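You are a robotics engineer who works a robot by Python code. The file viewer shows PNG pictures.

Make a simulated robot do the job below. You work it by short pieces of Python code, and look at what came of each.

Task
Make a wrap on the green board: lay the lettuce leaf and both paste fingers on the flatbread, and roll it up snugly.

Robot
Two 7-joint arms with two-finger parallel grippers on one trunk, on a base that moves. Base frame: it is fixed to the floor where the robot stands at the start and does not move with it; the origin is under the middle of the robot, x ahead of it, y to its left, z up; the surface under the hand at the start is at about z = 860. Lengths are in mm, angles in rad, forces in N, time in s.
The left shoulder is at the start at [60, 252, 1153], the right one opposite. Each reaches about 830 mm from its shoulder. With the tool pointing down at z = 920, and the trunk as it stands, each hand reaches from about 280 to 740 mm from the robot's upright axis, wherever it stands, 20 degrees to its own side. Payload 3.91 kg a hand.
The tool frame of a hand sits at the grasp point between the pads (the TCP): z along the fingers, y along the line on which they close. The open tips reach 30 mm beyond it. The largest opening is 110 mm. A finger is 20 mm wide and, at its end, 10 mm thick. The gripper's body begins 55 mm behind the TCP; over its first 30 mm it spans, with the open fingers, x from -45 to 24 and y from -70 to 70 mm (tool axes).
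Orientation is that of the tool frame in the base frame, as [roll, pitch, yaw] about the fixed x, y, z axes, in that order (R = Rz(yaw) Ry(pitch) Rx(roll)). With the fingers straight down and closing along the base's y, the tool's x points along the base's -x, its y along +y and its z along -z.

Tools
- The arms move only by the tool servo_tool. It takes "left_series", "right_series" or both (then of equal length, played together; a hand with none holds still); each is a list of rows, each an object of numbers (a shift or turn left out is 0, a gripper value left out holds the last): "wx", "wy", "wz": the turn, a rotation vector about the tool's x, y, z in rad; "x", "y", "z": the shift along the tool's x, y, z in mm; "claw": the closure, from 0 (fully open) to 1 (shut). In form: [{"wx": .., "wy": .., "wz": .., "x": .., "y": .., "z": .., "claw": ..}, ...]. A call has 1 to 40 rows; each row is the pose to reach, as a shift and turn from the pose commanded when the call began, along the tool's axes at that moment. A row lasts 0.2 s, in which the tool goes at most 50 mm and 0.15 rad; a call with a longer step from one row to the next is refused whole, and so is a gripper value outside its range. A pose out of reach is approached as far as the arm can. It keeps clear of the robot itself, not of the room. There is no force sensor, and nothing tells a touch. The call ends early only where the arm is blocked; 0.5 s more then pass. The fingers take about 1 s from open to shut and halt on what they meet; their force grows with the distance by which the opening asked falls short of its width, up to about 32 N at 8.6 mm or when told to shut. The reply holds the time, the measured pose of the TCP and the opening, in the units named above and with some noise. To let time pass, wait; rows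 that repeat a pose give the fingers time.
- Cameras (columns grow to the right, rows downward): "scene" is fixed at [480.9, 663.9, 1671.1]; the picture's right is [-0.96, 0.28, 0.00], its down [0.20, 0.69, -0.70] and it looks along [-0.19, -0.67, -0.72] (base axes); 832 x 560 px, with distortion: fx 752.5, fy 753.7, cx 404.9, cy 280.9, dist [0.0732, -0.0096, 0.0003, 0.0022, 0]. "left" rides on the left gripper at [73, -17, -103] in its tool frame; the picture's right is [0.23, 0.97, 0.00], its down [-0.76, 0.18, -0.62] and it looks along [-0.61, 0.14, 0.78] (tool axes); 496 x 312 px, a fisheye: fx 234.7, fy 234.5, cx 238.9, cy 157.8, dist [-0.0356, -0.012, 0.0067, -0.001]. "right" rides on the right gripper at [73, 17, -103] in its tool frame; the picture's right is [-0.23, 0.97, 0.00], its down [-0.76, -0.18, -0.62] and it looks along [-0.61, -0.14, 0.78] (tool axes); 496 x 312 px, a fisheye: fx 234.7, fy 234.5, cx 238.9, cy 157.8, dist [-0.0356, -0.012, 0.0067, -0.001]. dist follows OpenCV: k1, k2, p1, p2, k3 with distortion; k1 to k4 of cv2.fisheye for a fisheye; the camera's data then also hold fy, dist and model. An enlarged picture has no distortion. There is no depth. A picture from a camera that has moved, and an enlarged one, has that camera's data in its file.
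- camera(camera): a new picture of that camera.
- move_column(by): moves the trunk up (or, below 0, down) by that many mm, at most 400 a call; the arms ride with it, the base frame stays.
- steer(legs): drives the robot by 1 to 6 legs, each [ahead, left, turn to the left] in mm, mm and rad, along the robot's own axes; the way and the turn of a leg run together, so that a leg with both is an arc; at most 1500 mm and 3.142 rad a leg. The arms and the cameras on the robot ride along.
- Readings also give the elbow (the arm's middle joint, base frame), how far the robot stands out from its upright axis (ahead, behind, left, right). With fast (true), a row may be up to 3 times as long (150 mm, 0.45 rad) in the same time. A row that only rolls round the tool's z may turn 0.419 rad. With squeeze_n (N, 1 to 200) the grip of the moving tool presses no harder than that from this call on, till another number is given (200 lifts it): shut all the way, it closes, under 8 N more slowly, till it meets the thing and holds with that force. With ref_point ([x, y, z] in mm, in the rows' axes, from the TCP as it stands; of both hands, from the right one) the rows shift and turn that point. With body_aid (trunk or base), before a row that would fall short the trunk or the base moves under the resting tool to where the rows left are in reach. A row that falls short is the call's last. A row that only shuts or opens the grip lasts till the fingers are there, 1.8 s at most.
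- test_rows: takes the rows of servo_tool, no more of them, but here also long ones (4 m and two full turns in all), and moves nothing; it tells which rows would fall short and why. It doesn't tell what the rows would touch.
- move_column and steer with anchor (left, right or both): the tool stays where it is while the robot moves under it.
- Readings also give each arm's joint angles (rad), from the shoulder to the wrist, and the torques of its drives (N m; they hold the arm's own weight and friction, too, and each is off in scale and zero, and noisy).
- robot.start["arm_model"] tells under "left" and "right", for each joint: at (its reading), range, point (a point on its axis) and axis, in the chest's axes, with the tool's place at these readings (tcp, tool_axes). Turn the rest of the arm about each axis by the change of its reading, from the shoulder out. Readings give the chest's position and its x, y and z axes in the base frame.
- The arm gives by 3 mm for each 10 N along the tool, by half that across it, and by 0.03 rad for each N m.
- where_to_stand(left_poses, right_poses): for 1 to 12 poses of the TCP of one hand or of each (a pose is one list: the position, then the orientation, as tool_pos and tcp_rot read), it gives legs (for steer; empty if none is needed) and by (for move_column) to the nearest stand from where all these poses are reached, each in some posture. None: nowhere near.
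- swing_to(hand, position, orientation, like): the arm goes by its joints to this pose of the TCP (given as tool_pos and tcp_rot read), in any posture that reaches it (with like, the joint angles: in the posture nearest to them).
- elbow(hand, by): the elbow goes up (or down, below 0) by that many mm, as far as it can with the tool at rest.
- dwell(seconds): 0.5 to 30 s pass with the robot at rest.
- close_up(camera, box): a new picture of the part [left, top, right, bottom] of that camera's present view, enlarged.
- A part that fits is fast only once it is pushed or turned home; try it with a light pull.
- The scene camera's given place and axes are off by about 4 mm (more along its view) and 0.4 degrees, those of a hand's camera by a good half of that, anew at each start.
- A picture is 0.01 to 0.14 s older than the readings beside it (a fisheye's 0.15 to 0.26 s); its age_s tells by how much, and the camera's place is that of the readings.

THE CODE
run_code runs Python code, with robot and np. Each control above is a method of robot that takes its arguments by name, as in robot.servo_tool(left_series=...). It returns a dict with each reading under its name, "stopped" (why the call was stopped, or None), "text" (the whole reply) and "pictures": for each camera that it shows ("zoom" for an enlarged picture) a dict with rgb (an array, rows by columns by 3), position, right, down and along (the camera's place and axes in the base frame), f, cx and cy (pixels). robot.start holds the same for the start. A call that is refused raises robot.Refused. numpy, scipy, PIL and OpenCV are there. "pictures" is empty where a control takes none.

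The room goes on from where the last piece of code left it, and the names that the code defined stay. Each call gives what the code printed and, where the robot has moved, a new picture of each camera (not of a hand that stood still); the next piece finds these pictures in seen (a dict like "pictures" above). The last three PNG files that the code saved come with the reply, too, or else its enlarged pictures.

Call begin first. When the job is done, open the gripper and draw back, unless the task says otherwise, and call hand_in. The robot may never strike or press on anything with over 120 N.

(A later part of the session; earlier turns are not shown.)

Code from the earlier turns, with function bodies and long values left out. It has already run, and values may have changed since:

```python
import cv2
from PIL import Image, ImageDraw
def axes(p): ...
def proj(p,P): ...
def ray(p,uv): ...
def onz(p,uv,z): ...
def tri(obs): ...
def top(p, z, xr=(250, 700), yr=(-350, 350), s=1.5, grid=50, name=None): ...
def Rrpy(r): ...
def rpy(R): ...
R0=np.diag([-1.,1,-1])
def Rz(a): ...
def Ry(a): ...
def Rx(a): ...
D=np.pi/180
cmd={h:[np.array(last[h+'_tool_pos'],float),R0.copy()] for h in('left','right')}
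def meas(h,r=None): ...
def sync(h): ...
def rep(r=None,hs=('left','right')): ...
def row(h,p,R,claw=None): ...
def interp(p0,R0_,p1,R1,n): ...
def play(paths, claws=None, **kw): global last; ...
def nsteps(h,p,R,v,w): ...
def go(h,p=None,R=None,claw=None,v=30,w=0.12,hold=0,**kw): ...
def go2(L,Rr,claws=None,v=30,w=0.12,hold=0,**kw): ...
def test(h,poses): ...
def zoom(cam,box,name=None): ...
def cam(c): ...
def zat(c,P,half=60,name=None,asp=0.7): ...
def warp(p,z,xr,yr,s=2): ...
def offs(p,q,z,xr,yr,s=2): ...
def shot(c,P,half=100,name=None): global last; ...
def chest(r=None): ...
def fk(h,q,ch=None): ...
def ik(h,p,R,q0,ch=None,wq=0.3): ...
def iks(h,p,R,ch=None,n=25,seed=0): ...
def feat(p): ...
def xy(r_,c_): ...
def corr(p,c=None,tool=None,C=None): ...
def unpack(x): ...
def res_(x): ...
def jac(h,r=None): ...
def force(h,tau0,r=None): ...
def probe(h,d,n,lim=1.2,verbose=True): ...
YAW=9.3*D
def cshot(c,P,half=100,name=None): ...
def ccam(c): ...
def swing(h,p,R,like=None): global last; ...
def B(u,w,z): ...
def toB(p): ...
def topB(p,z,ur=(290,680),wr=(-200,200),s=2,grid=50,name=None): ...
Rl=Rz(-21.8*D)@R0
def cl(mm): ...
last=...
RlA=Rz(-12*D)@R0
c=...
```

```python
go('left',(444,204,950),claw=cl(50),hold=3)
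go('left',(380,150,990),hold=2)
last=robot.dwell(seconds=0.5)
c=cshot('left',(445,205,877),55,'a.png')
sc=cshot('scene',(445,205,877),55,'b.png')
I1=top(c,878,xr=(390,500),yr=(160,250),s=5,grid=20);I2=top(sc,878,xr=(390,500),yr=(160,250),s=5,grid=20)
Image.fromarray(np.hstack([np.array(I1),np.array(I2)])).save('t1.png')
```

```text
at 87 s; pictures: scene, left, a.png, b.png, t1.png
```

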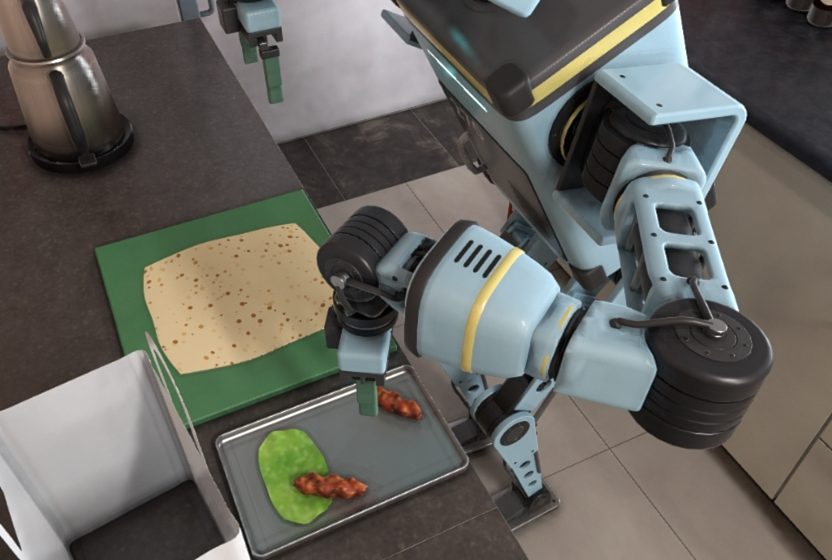

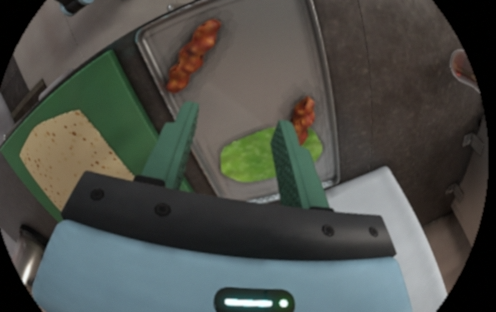

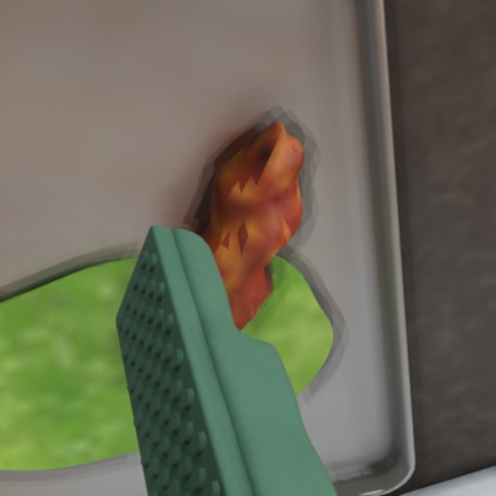

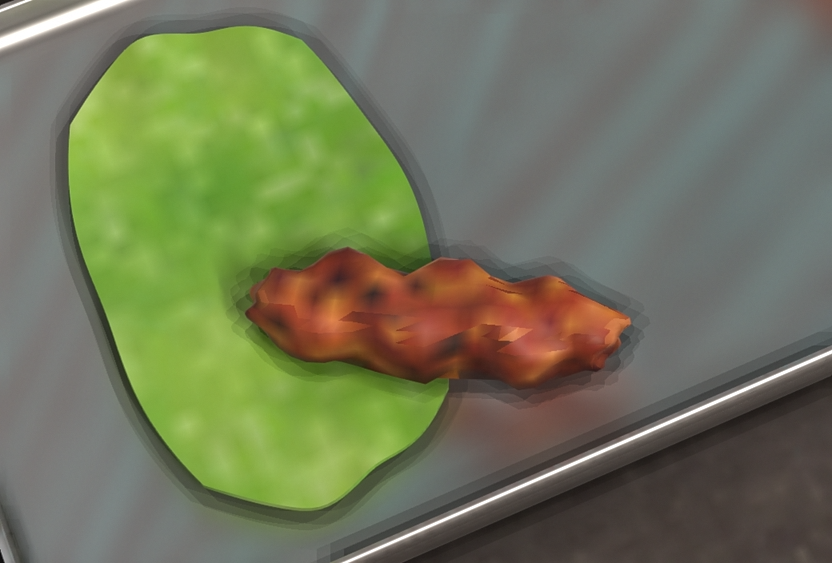

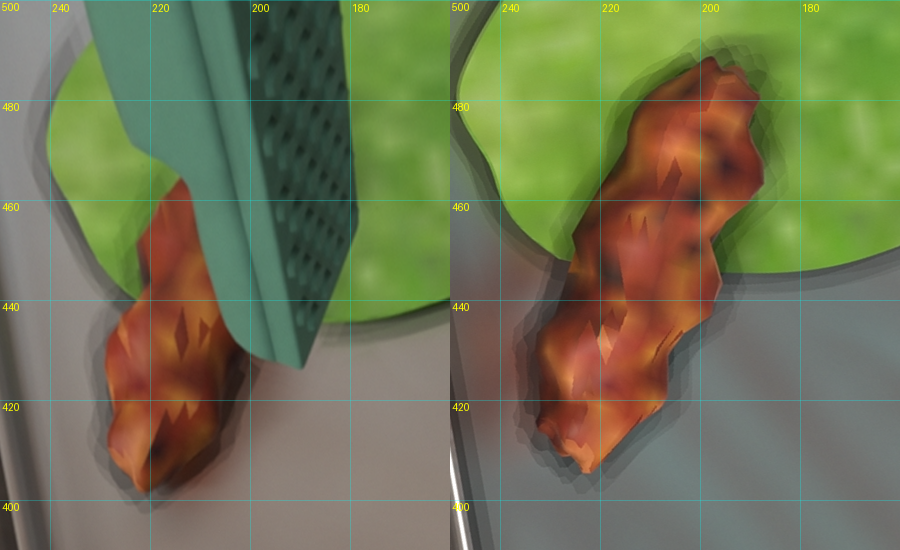

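```python
Rl=Rz(-19*D)@R0
go('left',(443,211,950),Rl,claw=cl(46))
go('left',(443,211,905),Rl,v=12)
go('left',(443,211,898.3),Rl,v=3,hold=1)
rep(hs=['left'])
go('left',claw=1.0,squeeze_n=6)
last=robot.dwell(seconds=0.7);rep(hs=['left'])
c=cshot('left',(445,211,877),70,'a.png')
for dz in(3,3,4,10):
    go('left',cmd['left'][0]+[0,0,dz],v=3); print(last['left_tool_pos'],last['left_opening'])
c=cshot('left',(445,211,895),70,'b.png')
```

```text
left pos [443.4 209.5 897.2] err [ 0.4 -1.5 -1.1] rerr [-0.005  0.001 -0.002] open 46.1 q [ 2.03  1.07 -1.74  1.78  1.54 -1.4   0.22]
left pos [443.3 209.3 897.1] err [ 0.3 -1.7 -1.2] rerr [-0.005  0.001 -0.002] open 25.8 q [ 2.03  1.07 -1.74  1.78  1.54 -1.4   0.22]
[442.4, 210.6, 901.0] 25.8
[442.7, 211.0, 904.3] 25.8
[443.8, 210.3, 909.0] 25.8
[443.3, 210.1, 917.6] 25.8
at 98 s; pictures: scene, left, a.png, b.png
```

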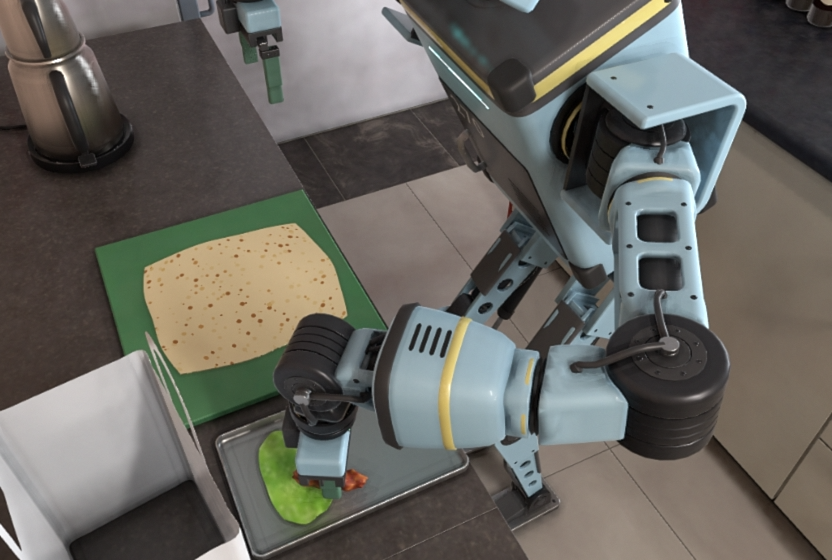

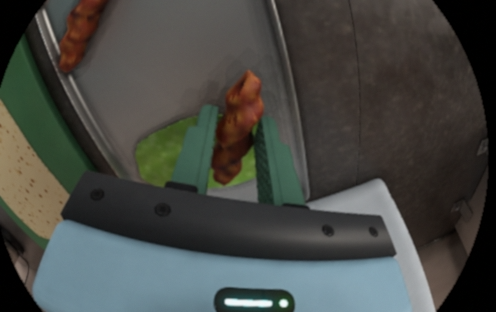

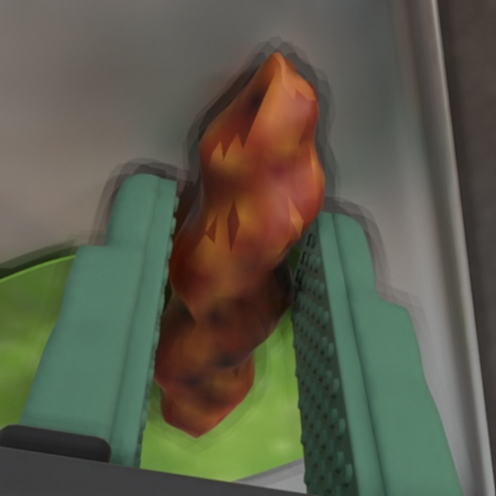

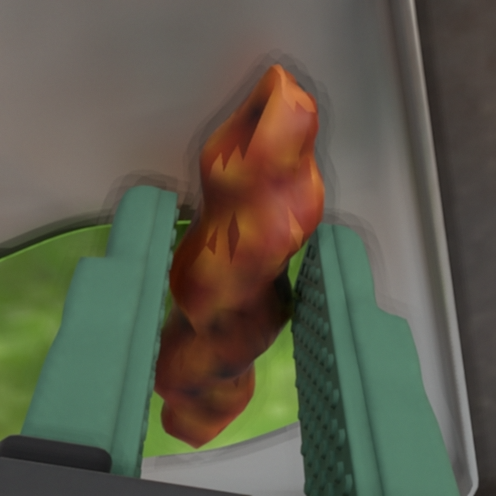

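```python
RlA=Rz(-12*D)@R0
go('left',(355,186,918),RlA,v=12)
go('left',(355,186,897.5),RlA,v=4,hold=1)
rep(hs=['left'])
go('left',claw=cl(40),hold=2)
go('left',(355,186,960),v=12)
go('left',(400,150,1000),Rz(YAW)@R0,claw=cl(100),hold=2)
last=robot.dwell(seconds=0.5)
c=cshot('left',(480,180,867),75,'a.png')
topB(c,866.5,ur=(440,580),wr=(220,390),s=5,grid=20,name='t1.png')
sc=cshot('scene',(480,180,867),70)
topB(sc,866.5,ur=(440,580),wr=(220,390),s=5,grid=20,name='t2.png')
```

```text
left pos [355.4 185.  897.8] err [ 0.4 -1.   0.3] rerr [-0.002  0.007 -0.002] open 25.8 q [ 1.99  1.26 -1.72  2.14  1.47 -1.43  0.52]
at 106 s; pictures: scene, left, a.png, t1.png, t2.png
```

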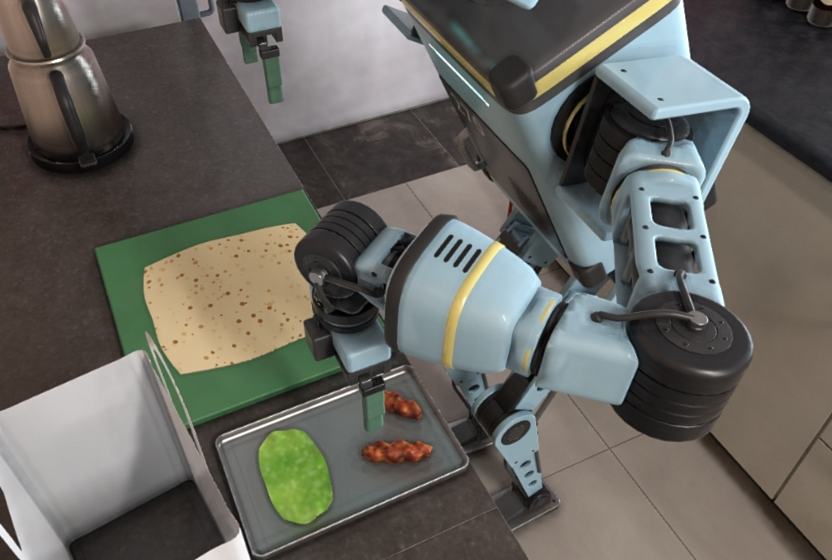

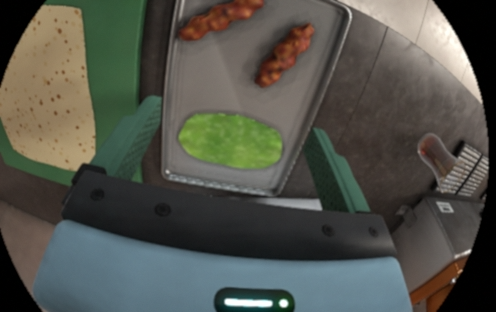

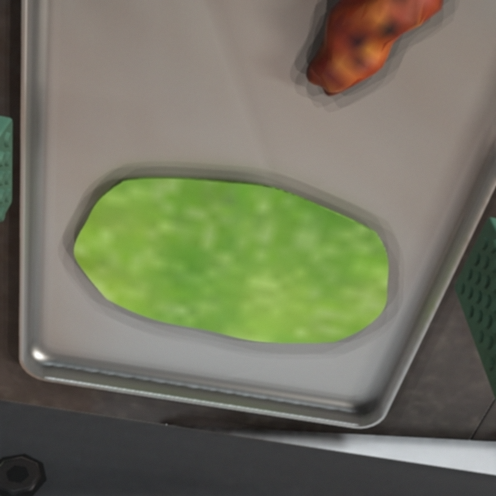

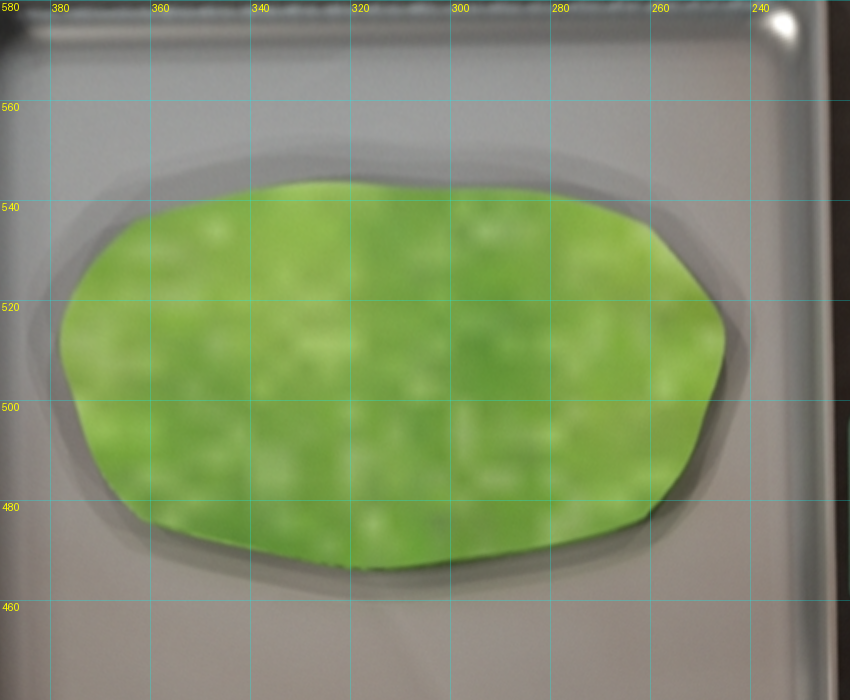

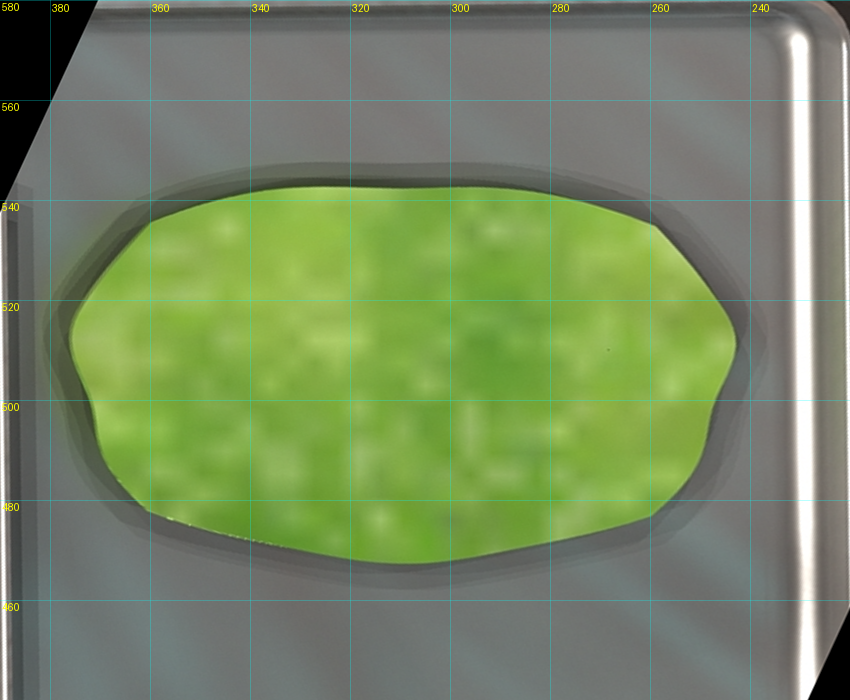

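```python
RL=Rz(YAW-np.pi/2)@R0
print(test('left',[(B(450,310,1000),RL),(B(505,310,960),RL),(B(505,310,895),RL),(B(490,310,990),RL),(B(424,0,990),RL),(B(424,0,905),RL),(B(424,-50,905),RL),(B(350,60,903),RL)]))
go('left',B(450,305,1000),RL,claw=cl(94),w=0.2)
go('left',B(490,305,950),RL,v=15)
rep(hs=['left'])
print(fk('left',last['left_joint angles'])[2].round(0))
sc=cshot('scene',B(540,310,980),150,'a.png')
```

```text
every row is in reach
Traceback (most recent call last):
  File "code22", line 4, in <module>
    go('left',B(450,305,1000),RL,claw=cl(94),w=0.2)
    ~~^^^^^^^^^^^^^^^^^^^^^^^^^^^^^^^^^^^^^^^^^^^^^
  File "code3", line 55, in go
    return play({h:pl},{h:claw},**kw)
  File "code3", line 41, in play
    last=robot.servo_tool(**a,**kw)
Refused: row 1 steps farther than a row can; nothing moved
at 106 s; pictures: scene
```

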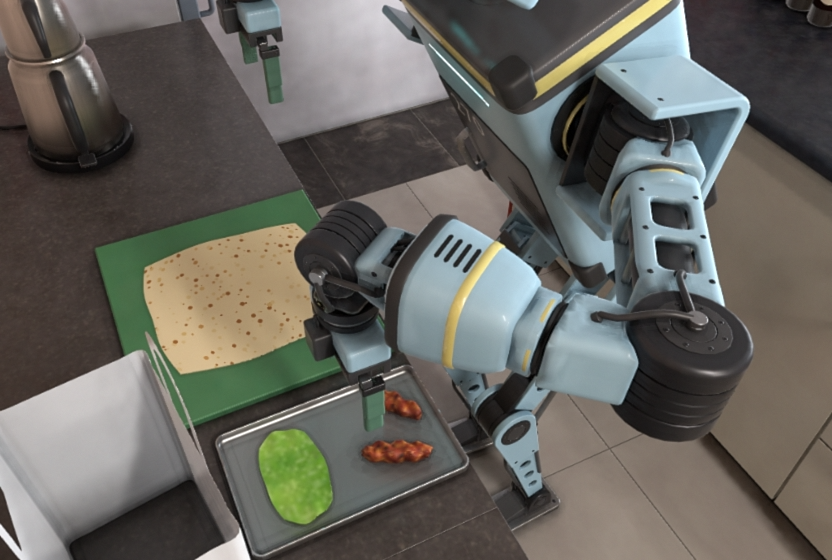

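```python
go('left',B(450,305,1000),RL,claw=cl(94),w=0.14)
go('left',B(490,305,950),RL,v=15)
rep(hs=['left'])
print(fk('left',last['left_joint angles'])[2].round(0))
sc=cshot('scene',B(540,310,980),150,'a.png')
```

```text
left pos [468.9 167.  948.7] err [ 0.  -2.  -1.3] rerr [ 0.003  0.001 -0.002] open 95.6 q [ 2.01  0.95 -1.6   1.75  1.56 -1.55 -0.77]
[[  41.  -28. 1150.]
 [  30.   41. 1150.]
 [  74.  130. 1150.]
 [ 205.  325. 1149.]
 [ 302.  291. 1146.]
 [ 469.  166. 1140.]
 [ 469.  166. 1085.]]
at 110 s; pictures: scene, left, a.png
```

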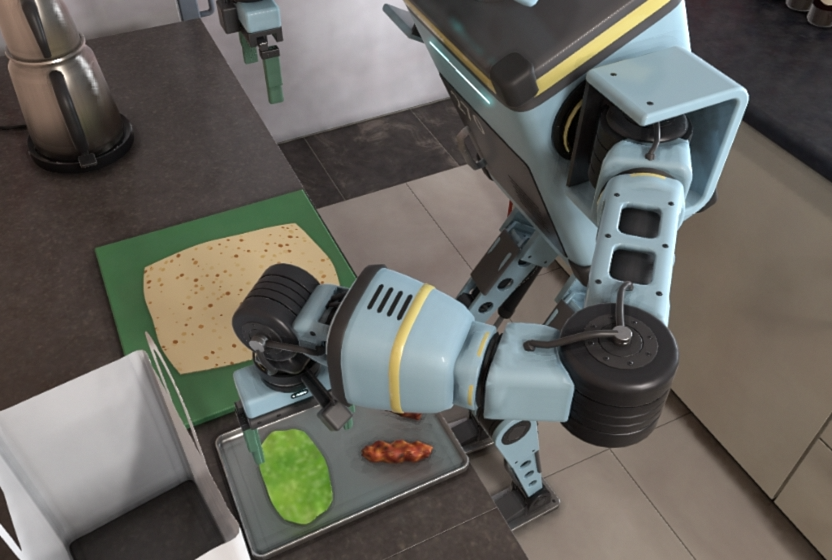

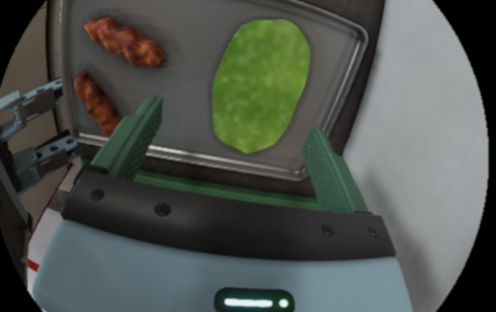

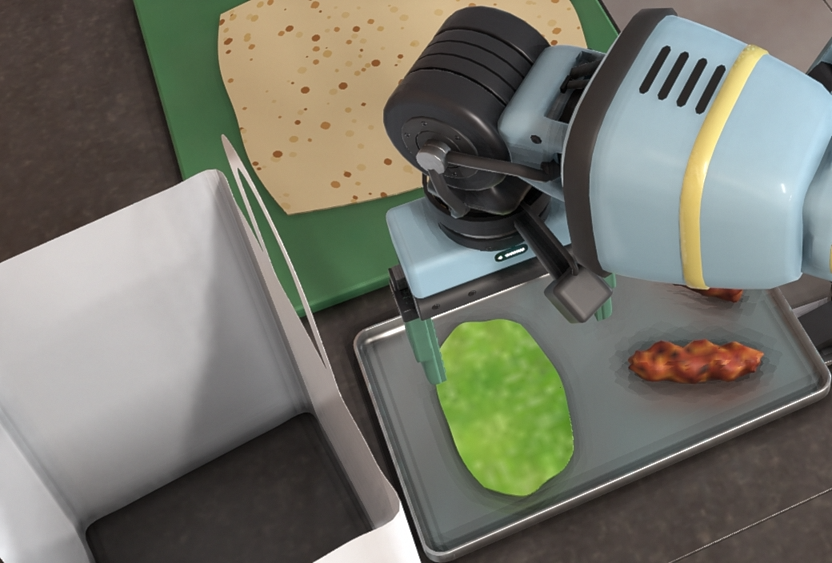

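```python
go('left',B(505,310,930),RL,claw=cl(90),v=12,hold=1)
go('left',B(505,310,900),RL,v=8)
go('left',B(505,310,894.3),RL,v=2,hold=1)
rep(hs=['left'])
for o in(76,68,58):
    go('left',claw=cl(o),squeeze_n=6)
    print(last['left_tool_pos'],last['left_opening'])
    c=cshot('left',B(505,310,870),90,f'o{o}.png')
```

```text
left pos [483.2 175.9 894.8] err [ 0.4 -0.4  0.5] rerr [0.005 0.    0.001] open 89.8 q [ 1.95  0.91 -1.66  1.66  1.51 -1.44 -0.81]
[483.1, 175.9, 894.8] 77.4
[483.1, 175.9, 894.8] 65.5
[483.1, 175.9, 894.8] 56.5
at 117 s; pictures: scene, left, o76.png, o68.png, o58.png
```

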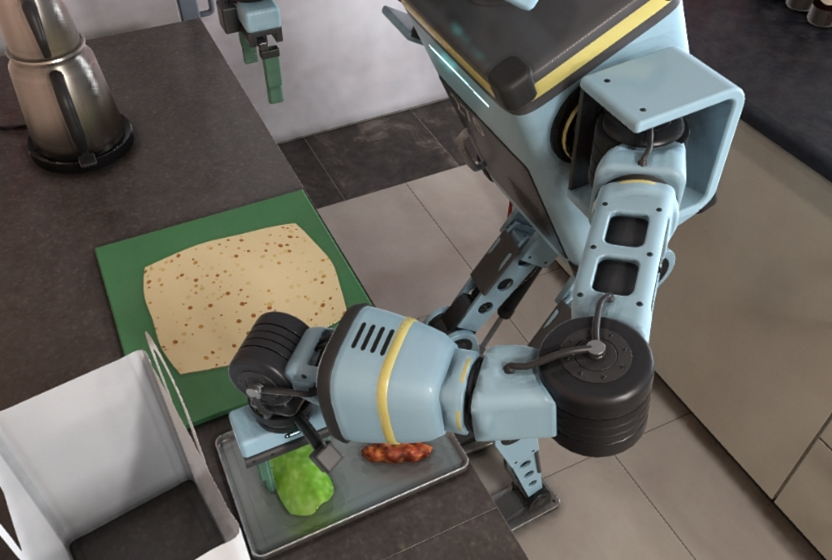

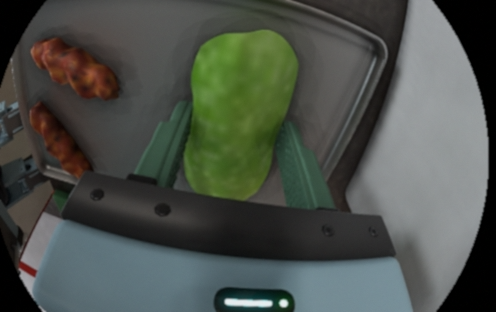

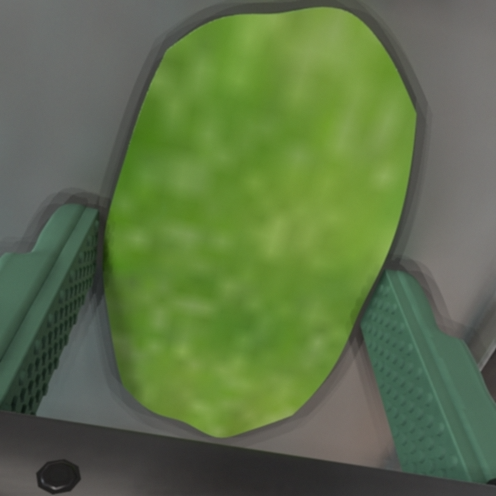

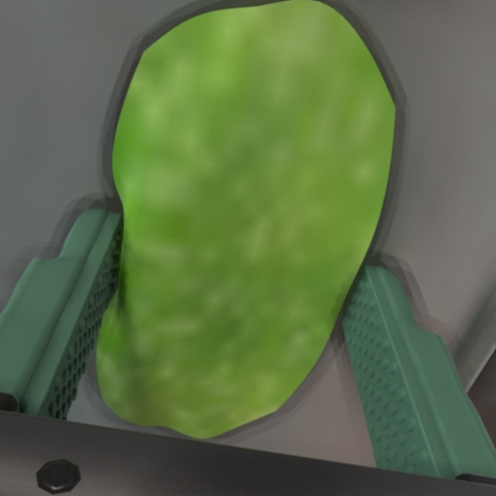

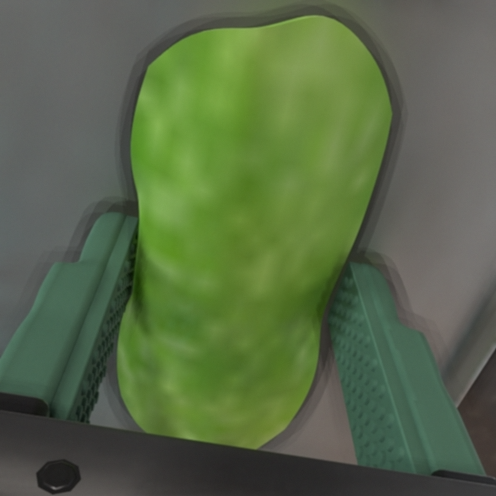

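```python
for o in(42,28,16):
    go('left',claw=cl(o),squeeze_n=5)
    print(last['left_tool_pos'],last['left_opening'])
    c=cshot('left',B(505,310,880),90,f'o{o}.png')
```

```text
[483.1, 175.9, 894.8] 42.4
[483.1, 175.9, 894.9] 28.0
[483.1, 175.9, 894.9] 16.1
at 134 s; pictures: scene, left, o42.png, o28.png, o16.png
```

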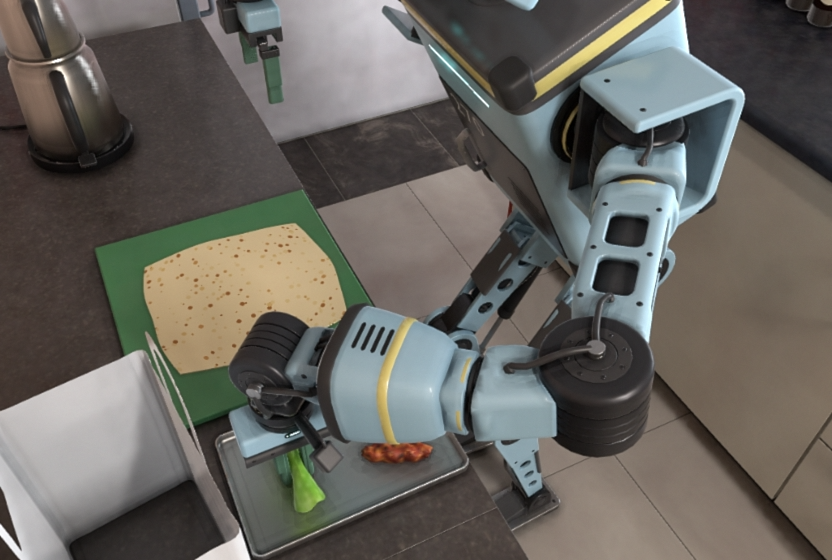

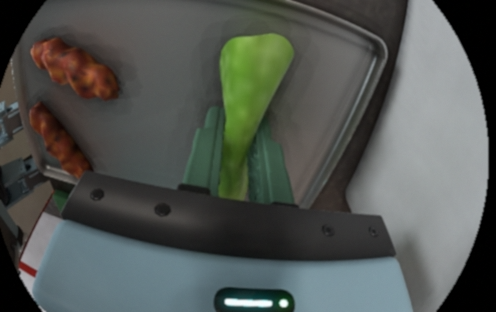

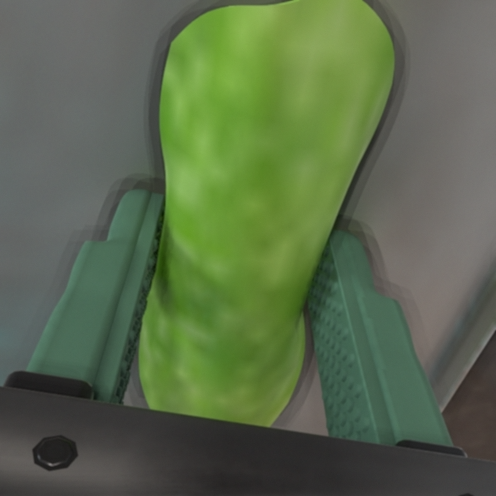

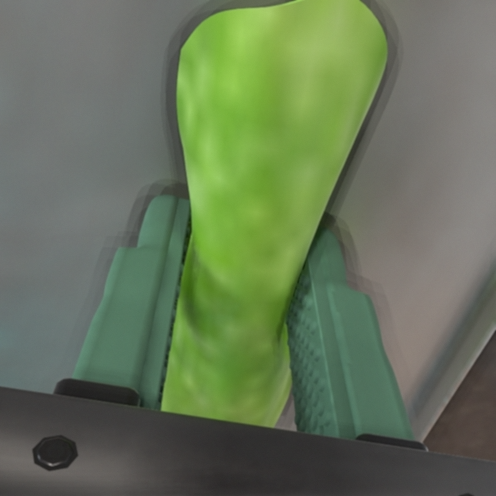

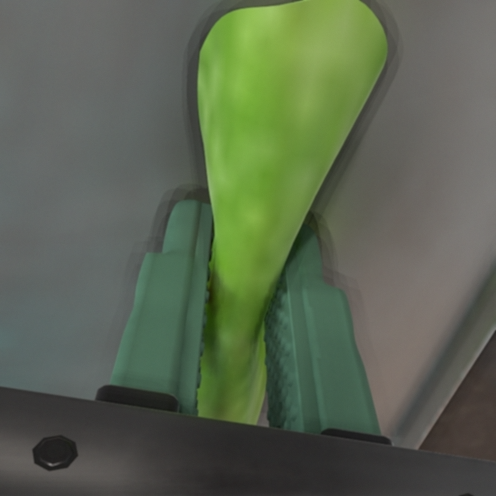

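```python
go('left',claw=cl(11),squeeze_n=5)
print(last['left_opening'])
c=cshot('left',B(505,310,880),90,'a.png')
go('left',B(505,310,915),v=4)
rep(hs=['left'])
c=cshot('left',B(505,310,900),90,'b.png')
sc=cshot('scene',B(505,310,895),70,'c.png')
```

```text
10.0
left pos [483.4 174.5 915.5] err [ 0.6 -1.8  0.5] rerr [-0.     0.003  0.002] open 10.0 q [ 1.98  0.92 -1.64  1.67  1.54 -1.48 -0.81]
at 136 s; pictures: scene, left, a.png, b.png, c.png
```

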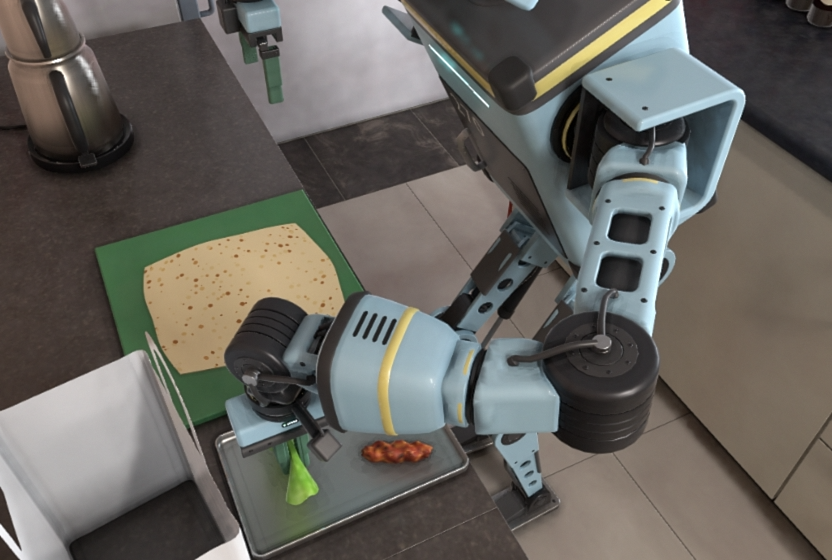

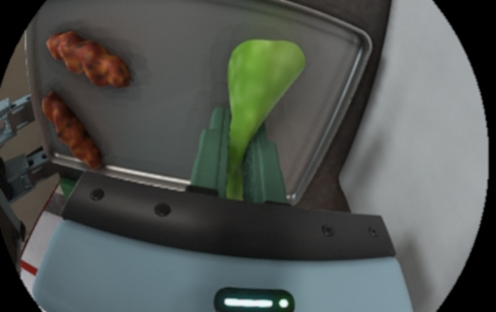

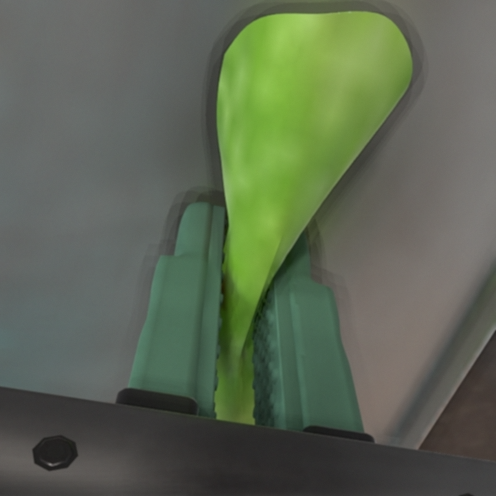

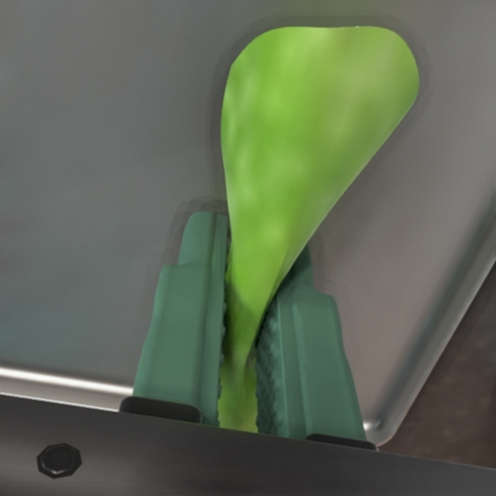

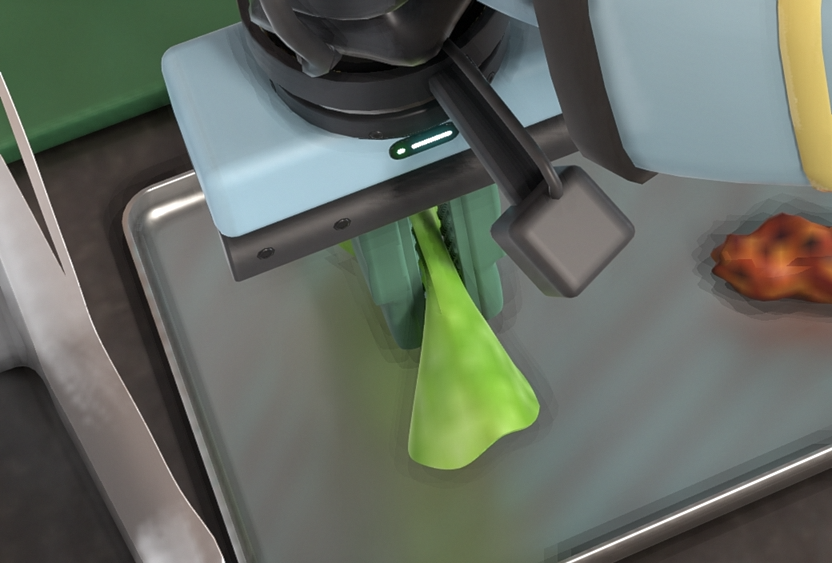

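```python
go('left',B(480,300,950),v=10)
go('left',B(422,0,945),v=18)
go('left',B(422,0,912),v=7)
go('left',B(422,0,908),v=3,hold=1)
rep(hs=['left'])
c=cshot('left',B(422,0,885),90,'a.png')
play({'left':[tuple(cmd['left'])]*10},{'left':[cl(o) for o in np.linspace(18,95,10)]},squeeze_n=10)
last=robot.dwell(seconds=1)
c=cshot('left',B(422,0,885),90,'b.png')
go('left',B(422,0,960),v=10)
go('left',B(400,150,1020),v=25)
sc=cshot('scene',B(422,0,880),90,'c.png')
```

```text
left pos [ 451.3 -144.4  906.8] err [ 0.3 -1.4 -1.2] rerr [0.001 0.002 0.001] open 10.0 q [ 1.96  0.24 -1.66  1.72  1.51 -1.48 -0.09]
at 155 s; pictures: scene, left, a.png, b.png, c.png
```

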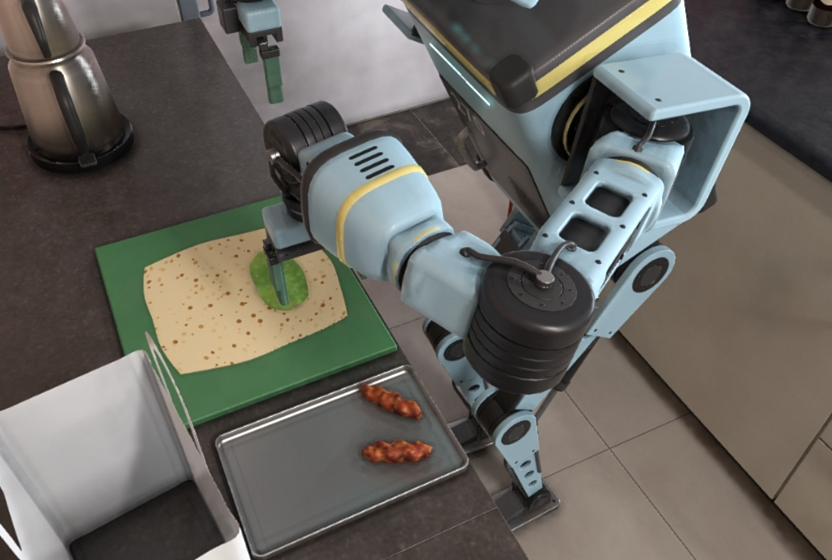

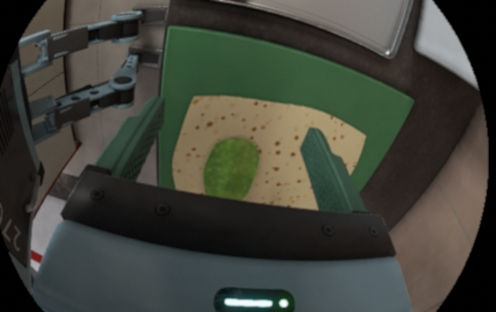

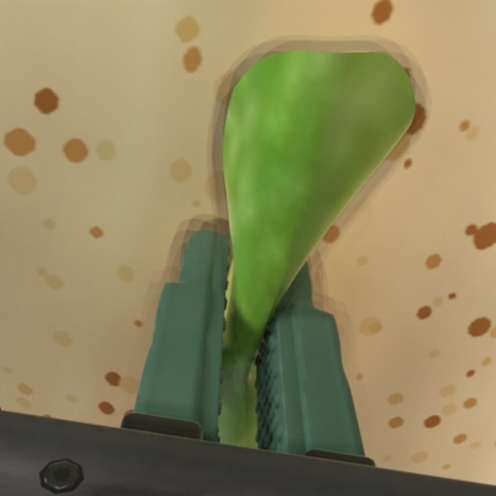

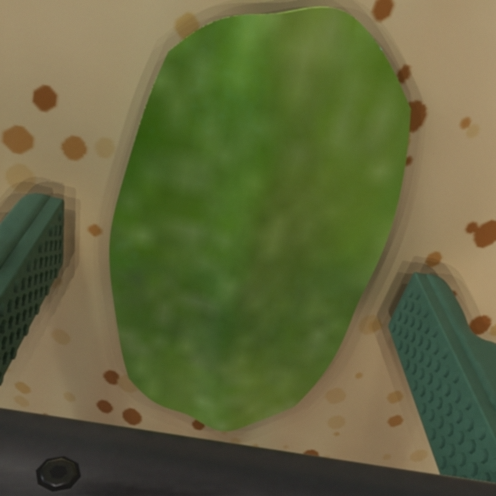

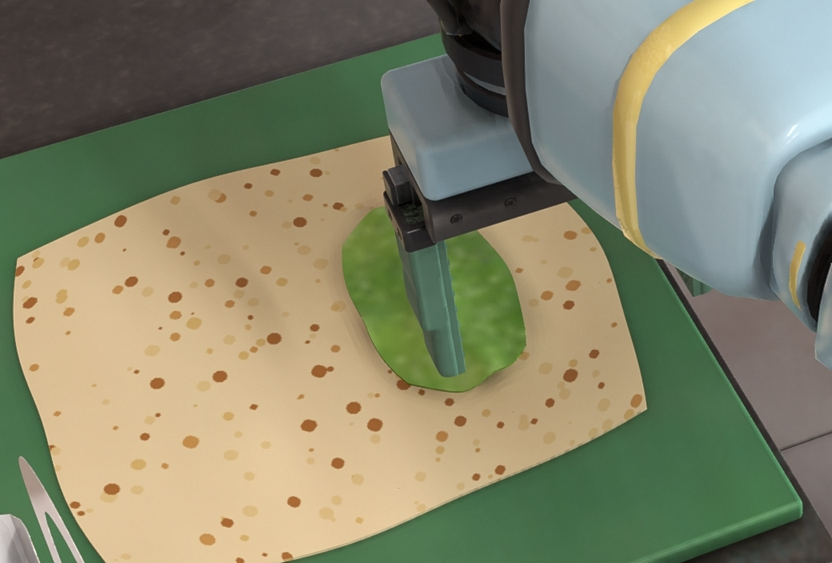

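```python
RlB=Rz(-45*D)@R0
go('left',(360,135,985),RlB,claw=cl(110),hold=3)
last=robot.dwell(seconds=0.5)
c=cshot('left',(352,150,875),100,'a.png')
def pastes(p,z,xr,yr,s=4):
    im=warp(p,z,xr,yr,s).astype(np.float32)
    m=((im[...,0]>im[...,1]*1.45)&(im[...,0]>im[...,2]*1.7)&(im[...,0]>35)).astype(np.uint8)
    m=cv2.morphologyEx(m,cv2.MORPH_CLOSE,np.ones((9,9)));m=cv2.morphologyEx(m,cv2.MORPH_OPEN,np.ones((7,7)))
    n,lab,st,_=cv2.connectedComponentsWithStats(m);out=[]
    for i in range(1,n):
        if st[i,4]/s/s<500: continue
        r_,c_=np.nonzero(lab==i);P=np.c_[xr[1]-r_/s,yr[1]-c_/s];mu=P.mean(0)
        d=np.linalg.svd(P-mu,full_matrices=False)[2][0]; d=d*np.sign(d[0]); n_=np.array([-d[1],d[0]])
        t=(P-mu)@d;k=(P-mu)@n_
        out.append(dict(c=(mu+d*(t.max()+t.min())/2).round(1),ang=round(np.degrees(np.arctan2(d[1],d[0])),1),L=round(np.ptp(t),1),W=round(np.ptp(k),1)))
    return out
print(pastes(c,875,(280,430),(60,240)))
top(c,875,xr=(280,430),yr=(60,240),s=4,grid=20,name='t1.png')
sc=cshot('scene',B(422,0,880),130)
topB(sc,877,name='t2.png')
```

```text
[{'c': array([359.6, 186. ]), 'ang': np.float64(-12.9), 'L': np.float64(86.1), 'W': np.float64(26.7)}, {'c': array([349., 113.]), 'ang': np.float64(-43.3), 'L': np.float64(89.5), 'W': np.float64(26.2)}]
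at 158 s; pictures: scene, left, a.png, t1.png, t2.png
```

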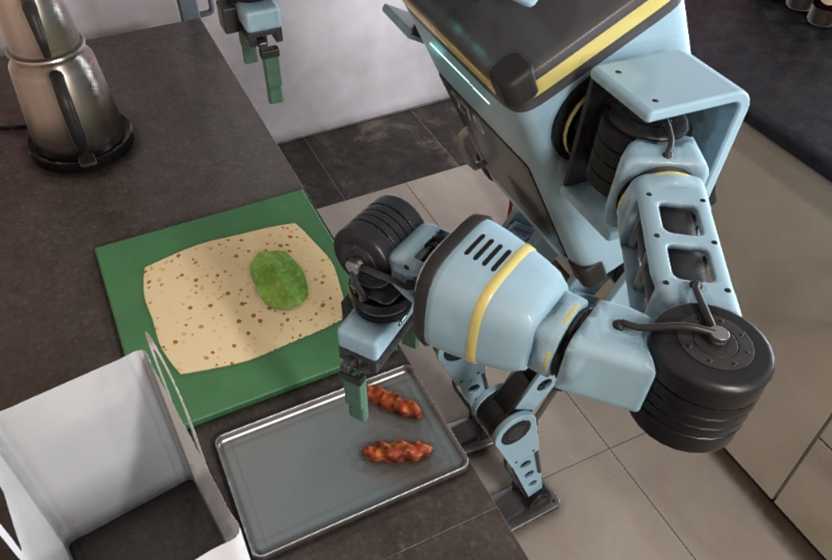

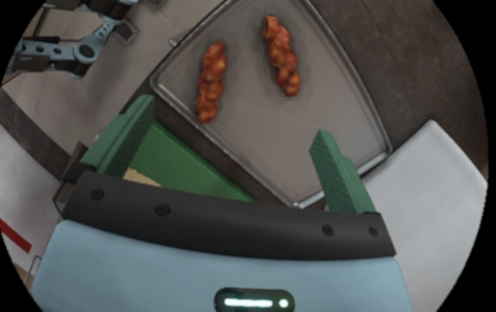

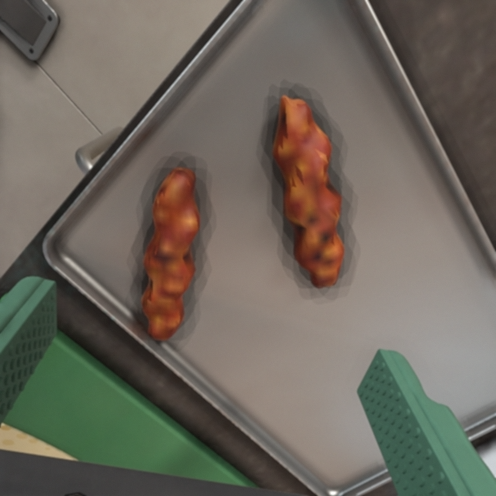

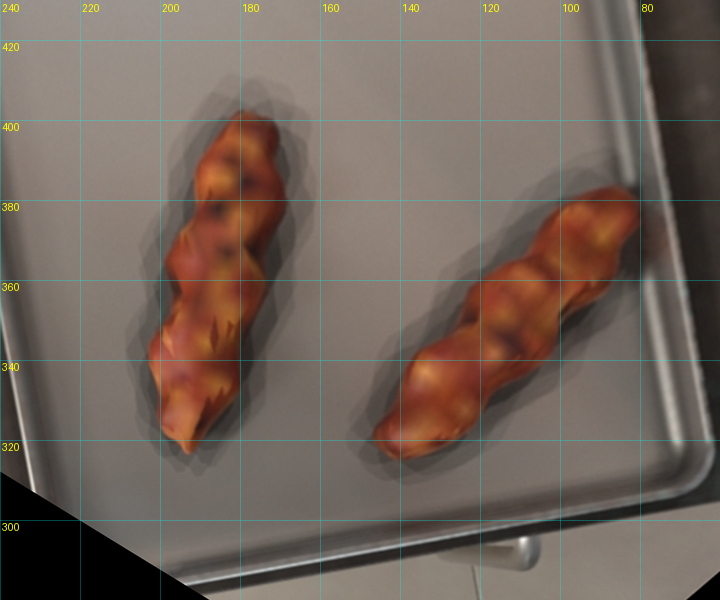

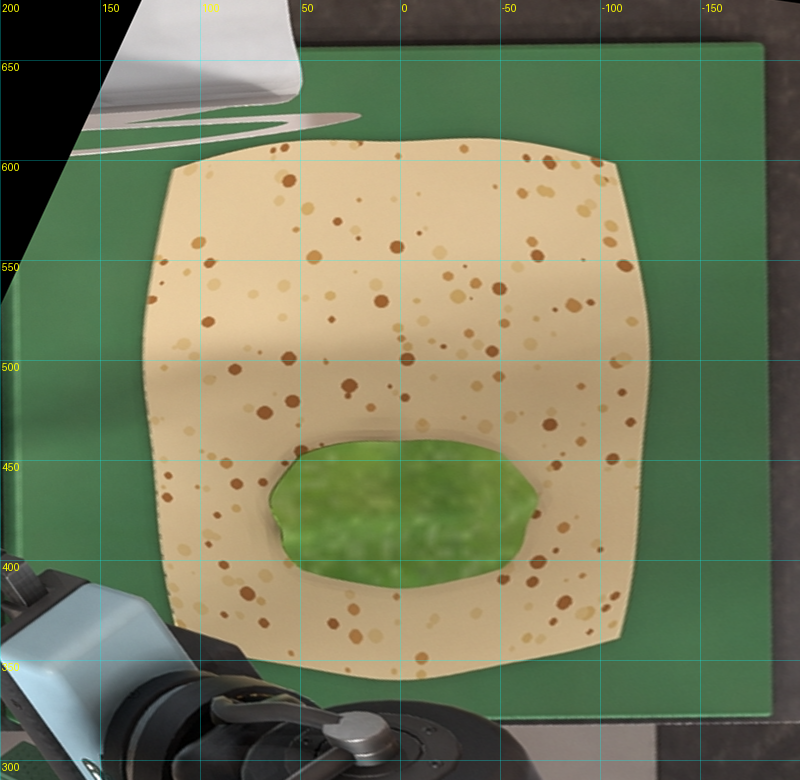

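```python
def pick(c,ang):
    global last
    R=Rz(ang*D)@R0
    go('left',(c[0],c[1],940),R,claw=cl(42),hold=3,squeeze_n=10)
    go('left',(c[0],c[1],904),R,v=10)
    go('left',(c[0],c[1],896.5),R,v=3,hold=1)
    rep(hs=['left'])
    go('left',claw=1.0,squeeze_n=6)
    last=robot.dwell(seconds=0.7);rep(hs=['left'])
    z=last['left_tool_pos'][2]
    go('left',(c[0],c[1],910),v=3)
    go('left',(c[0],c[1],945),v=8)
    rep(hs=['left'])
    return z
zB=pick((349,113.5),-43.3)
c=cshot('left',(349,113,920),90,'a.png')
```

```text
left pos [349.5 113.  895. ] err [ 0.5 -0.5 -1.5] rerr [-0.001  0.005  0.001] open 50.8 q [ 1.96  1.11 -1.7   2.24  1.43 -1.44  0.23]
left pos [349.4 113.  895.2] err [ 0.4 -0.5 -1.3] rerr [-0.001  0.005  0.001] open 25.8 q [ 1.96  1.11 -1.7   2.25  1.43 -1.44  0.23]
left pos [348.8 113.9 944.3] err [-0.2  0.4 -0.7] rerr [-0.001  0.005  0.001] open 25.7 q [ 2.04  1.12 -1.62  2.26  1.55 -1.54  0.23]
at 167 s; pictures: scene, left, a.png
```

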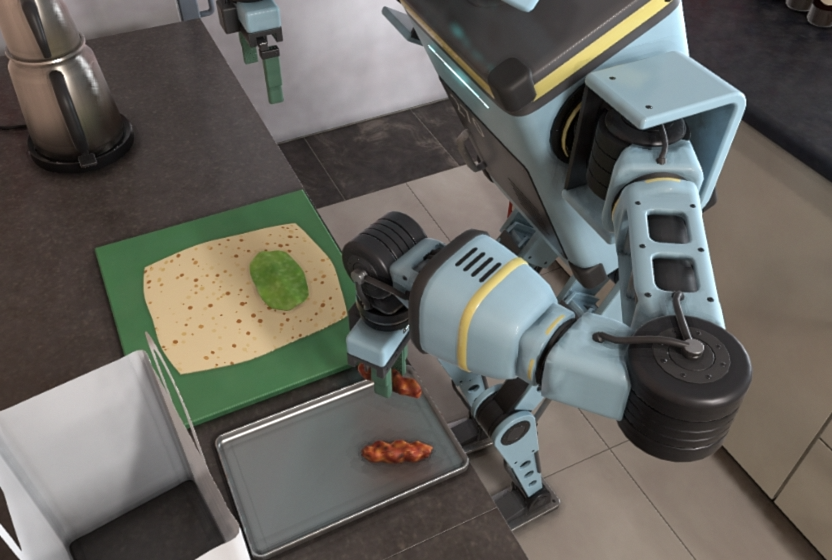

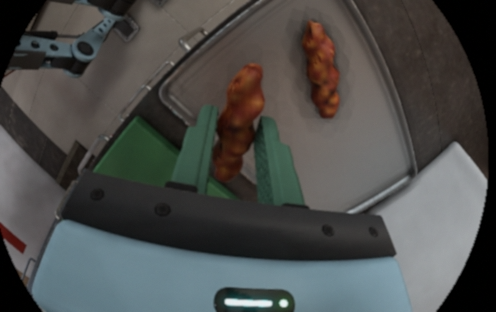

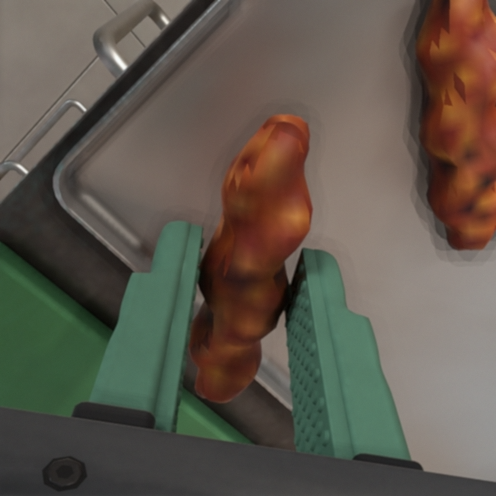

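```python
def place(u,w,z):
    global last
    go('left',B(u,w,945),RL,v=18,w=0.1)
    go('left',B(u,w,916),RL,v=8)
    go('left',B(u,w,z),RL,v=2,hold=1)
    rep(hs=['left'])
    c=cshot('left',B(u,w,885),90,'a.png')
    go('left',claw=cl(40),hold=3)
    go('left',B(u,w,950),RL,v=8)
    last=robot.dwell(seconds=0.5)
    c=cshot('left',B(u,w,885),90,'b.png')
    return c
c=place(422,-46,909)
go('left',(360,186,960),Rz(-12.9*D)@R0,v=25)
sc=cshot('scene',B(422,0,880),130)
topB(sc,886,name='t2.png')
```

```text
left pos [ 457.4 -189.3  909.7] err [-1.1 -0.9  0.7] rerr [-0.002 -0.003 -0.005] open 25.8 q [ 1.96  0.11 -1.64  1.6   1.5  -1.49 -0.07]
at 181 s; pictures: scene, left, a.png, b.png, t2.png
```

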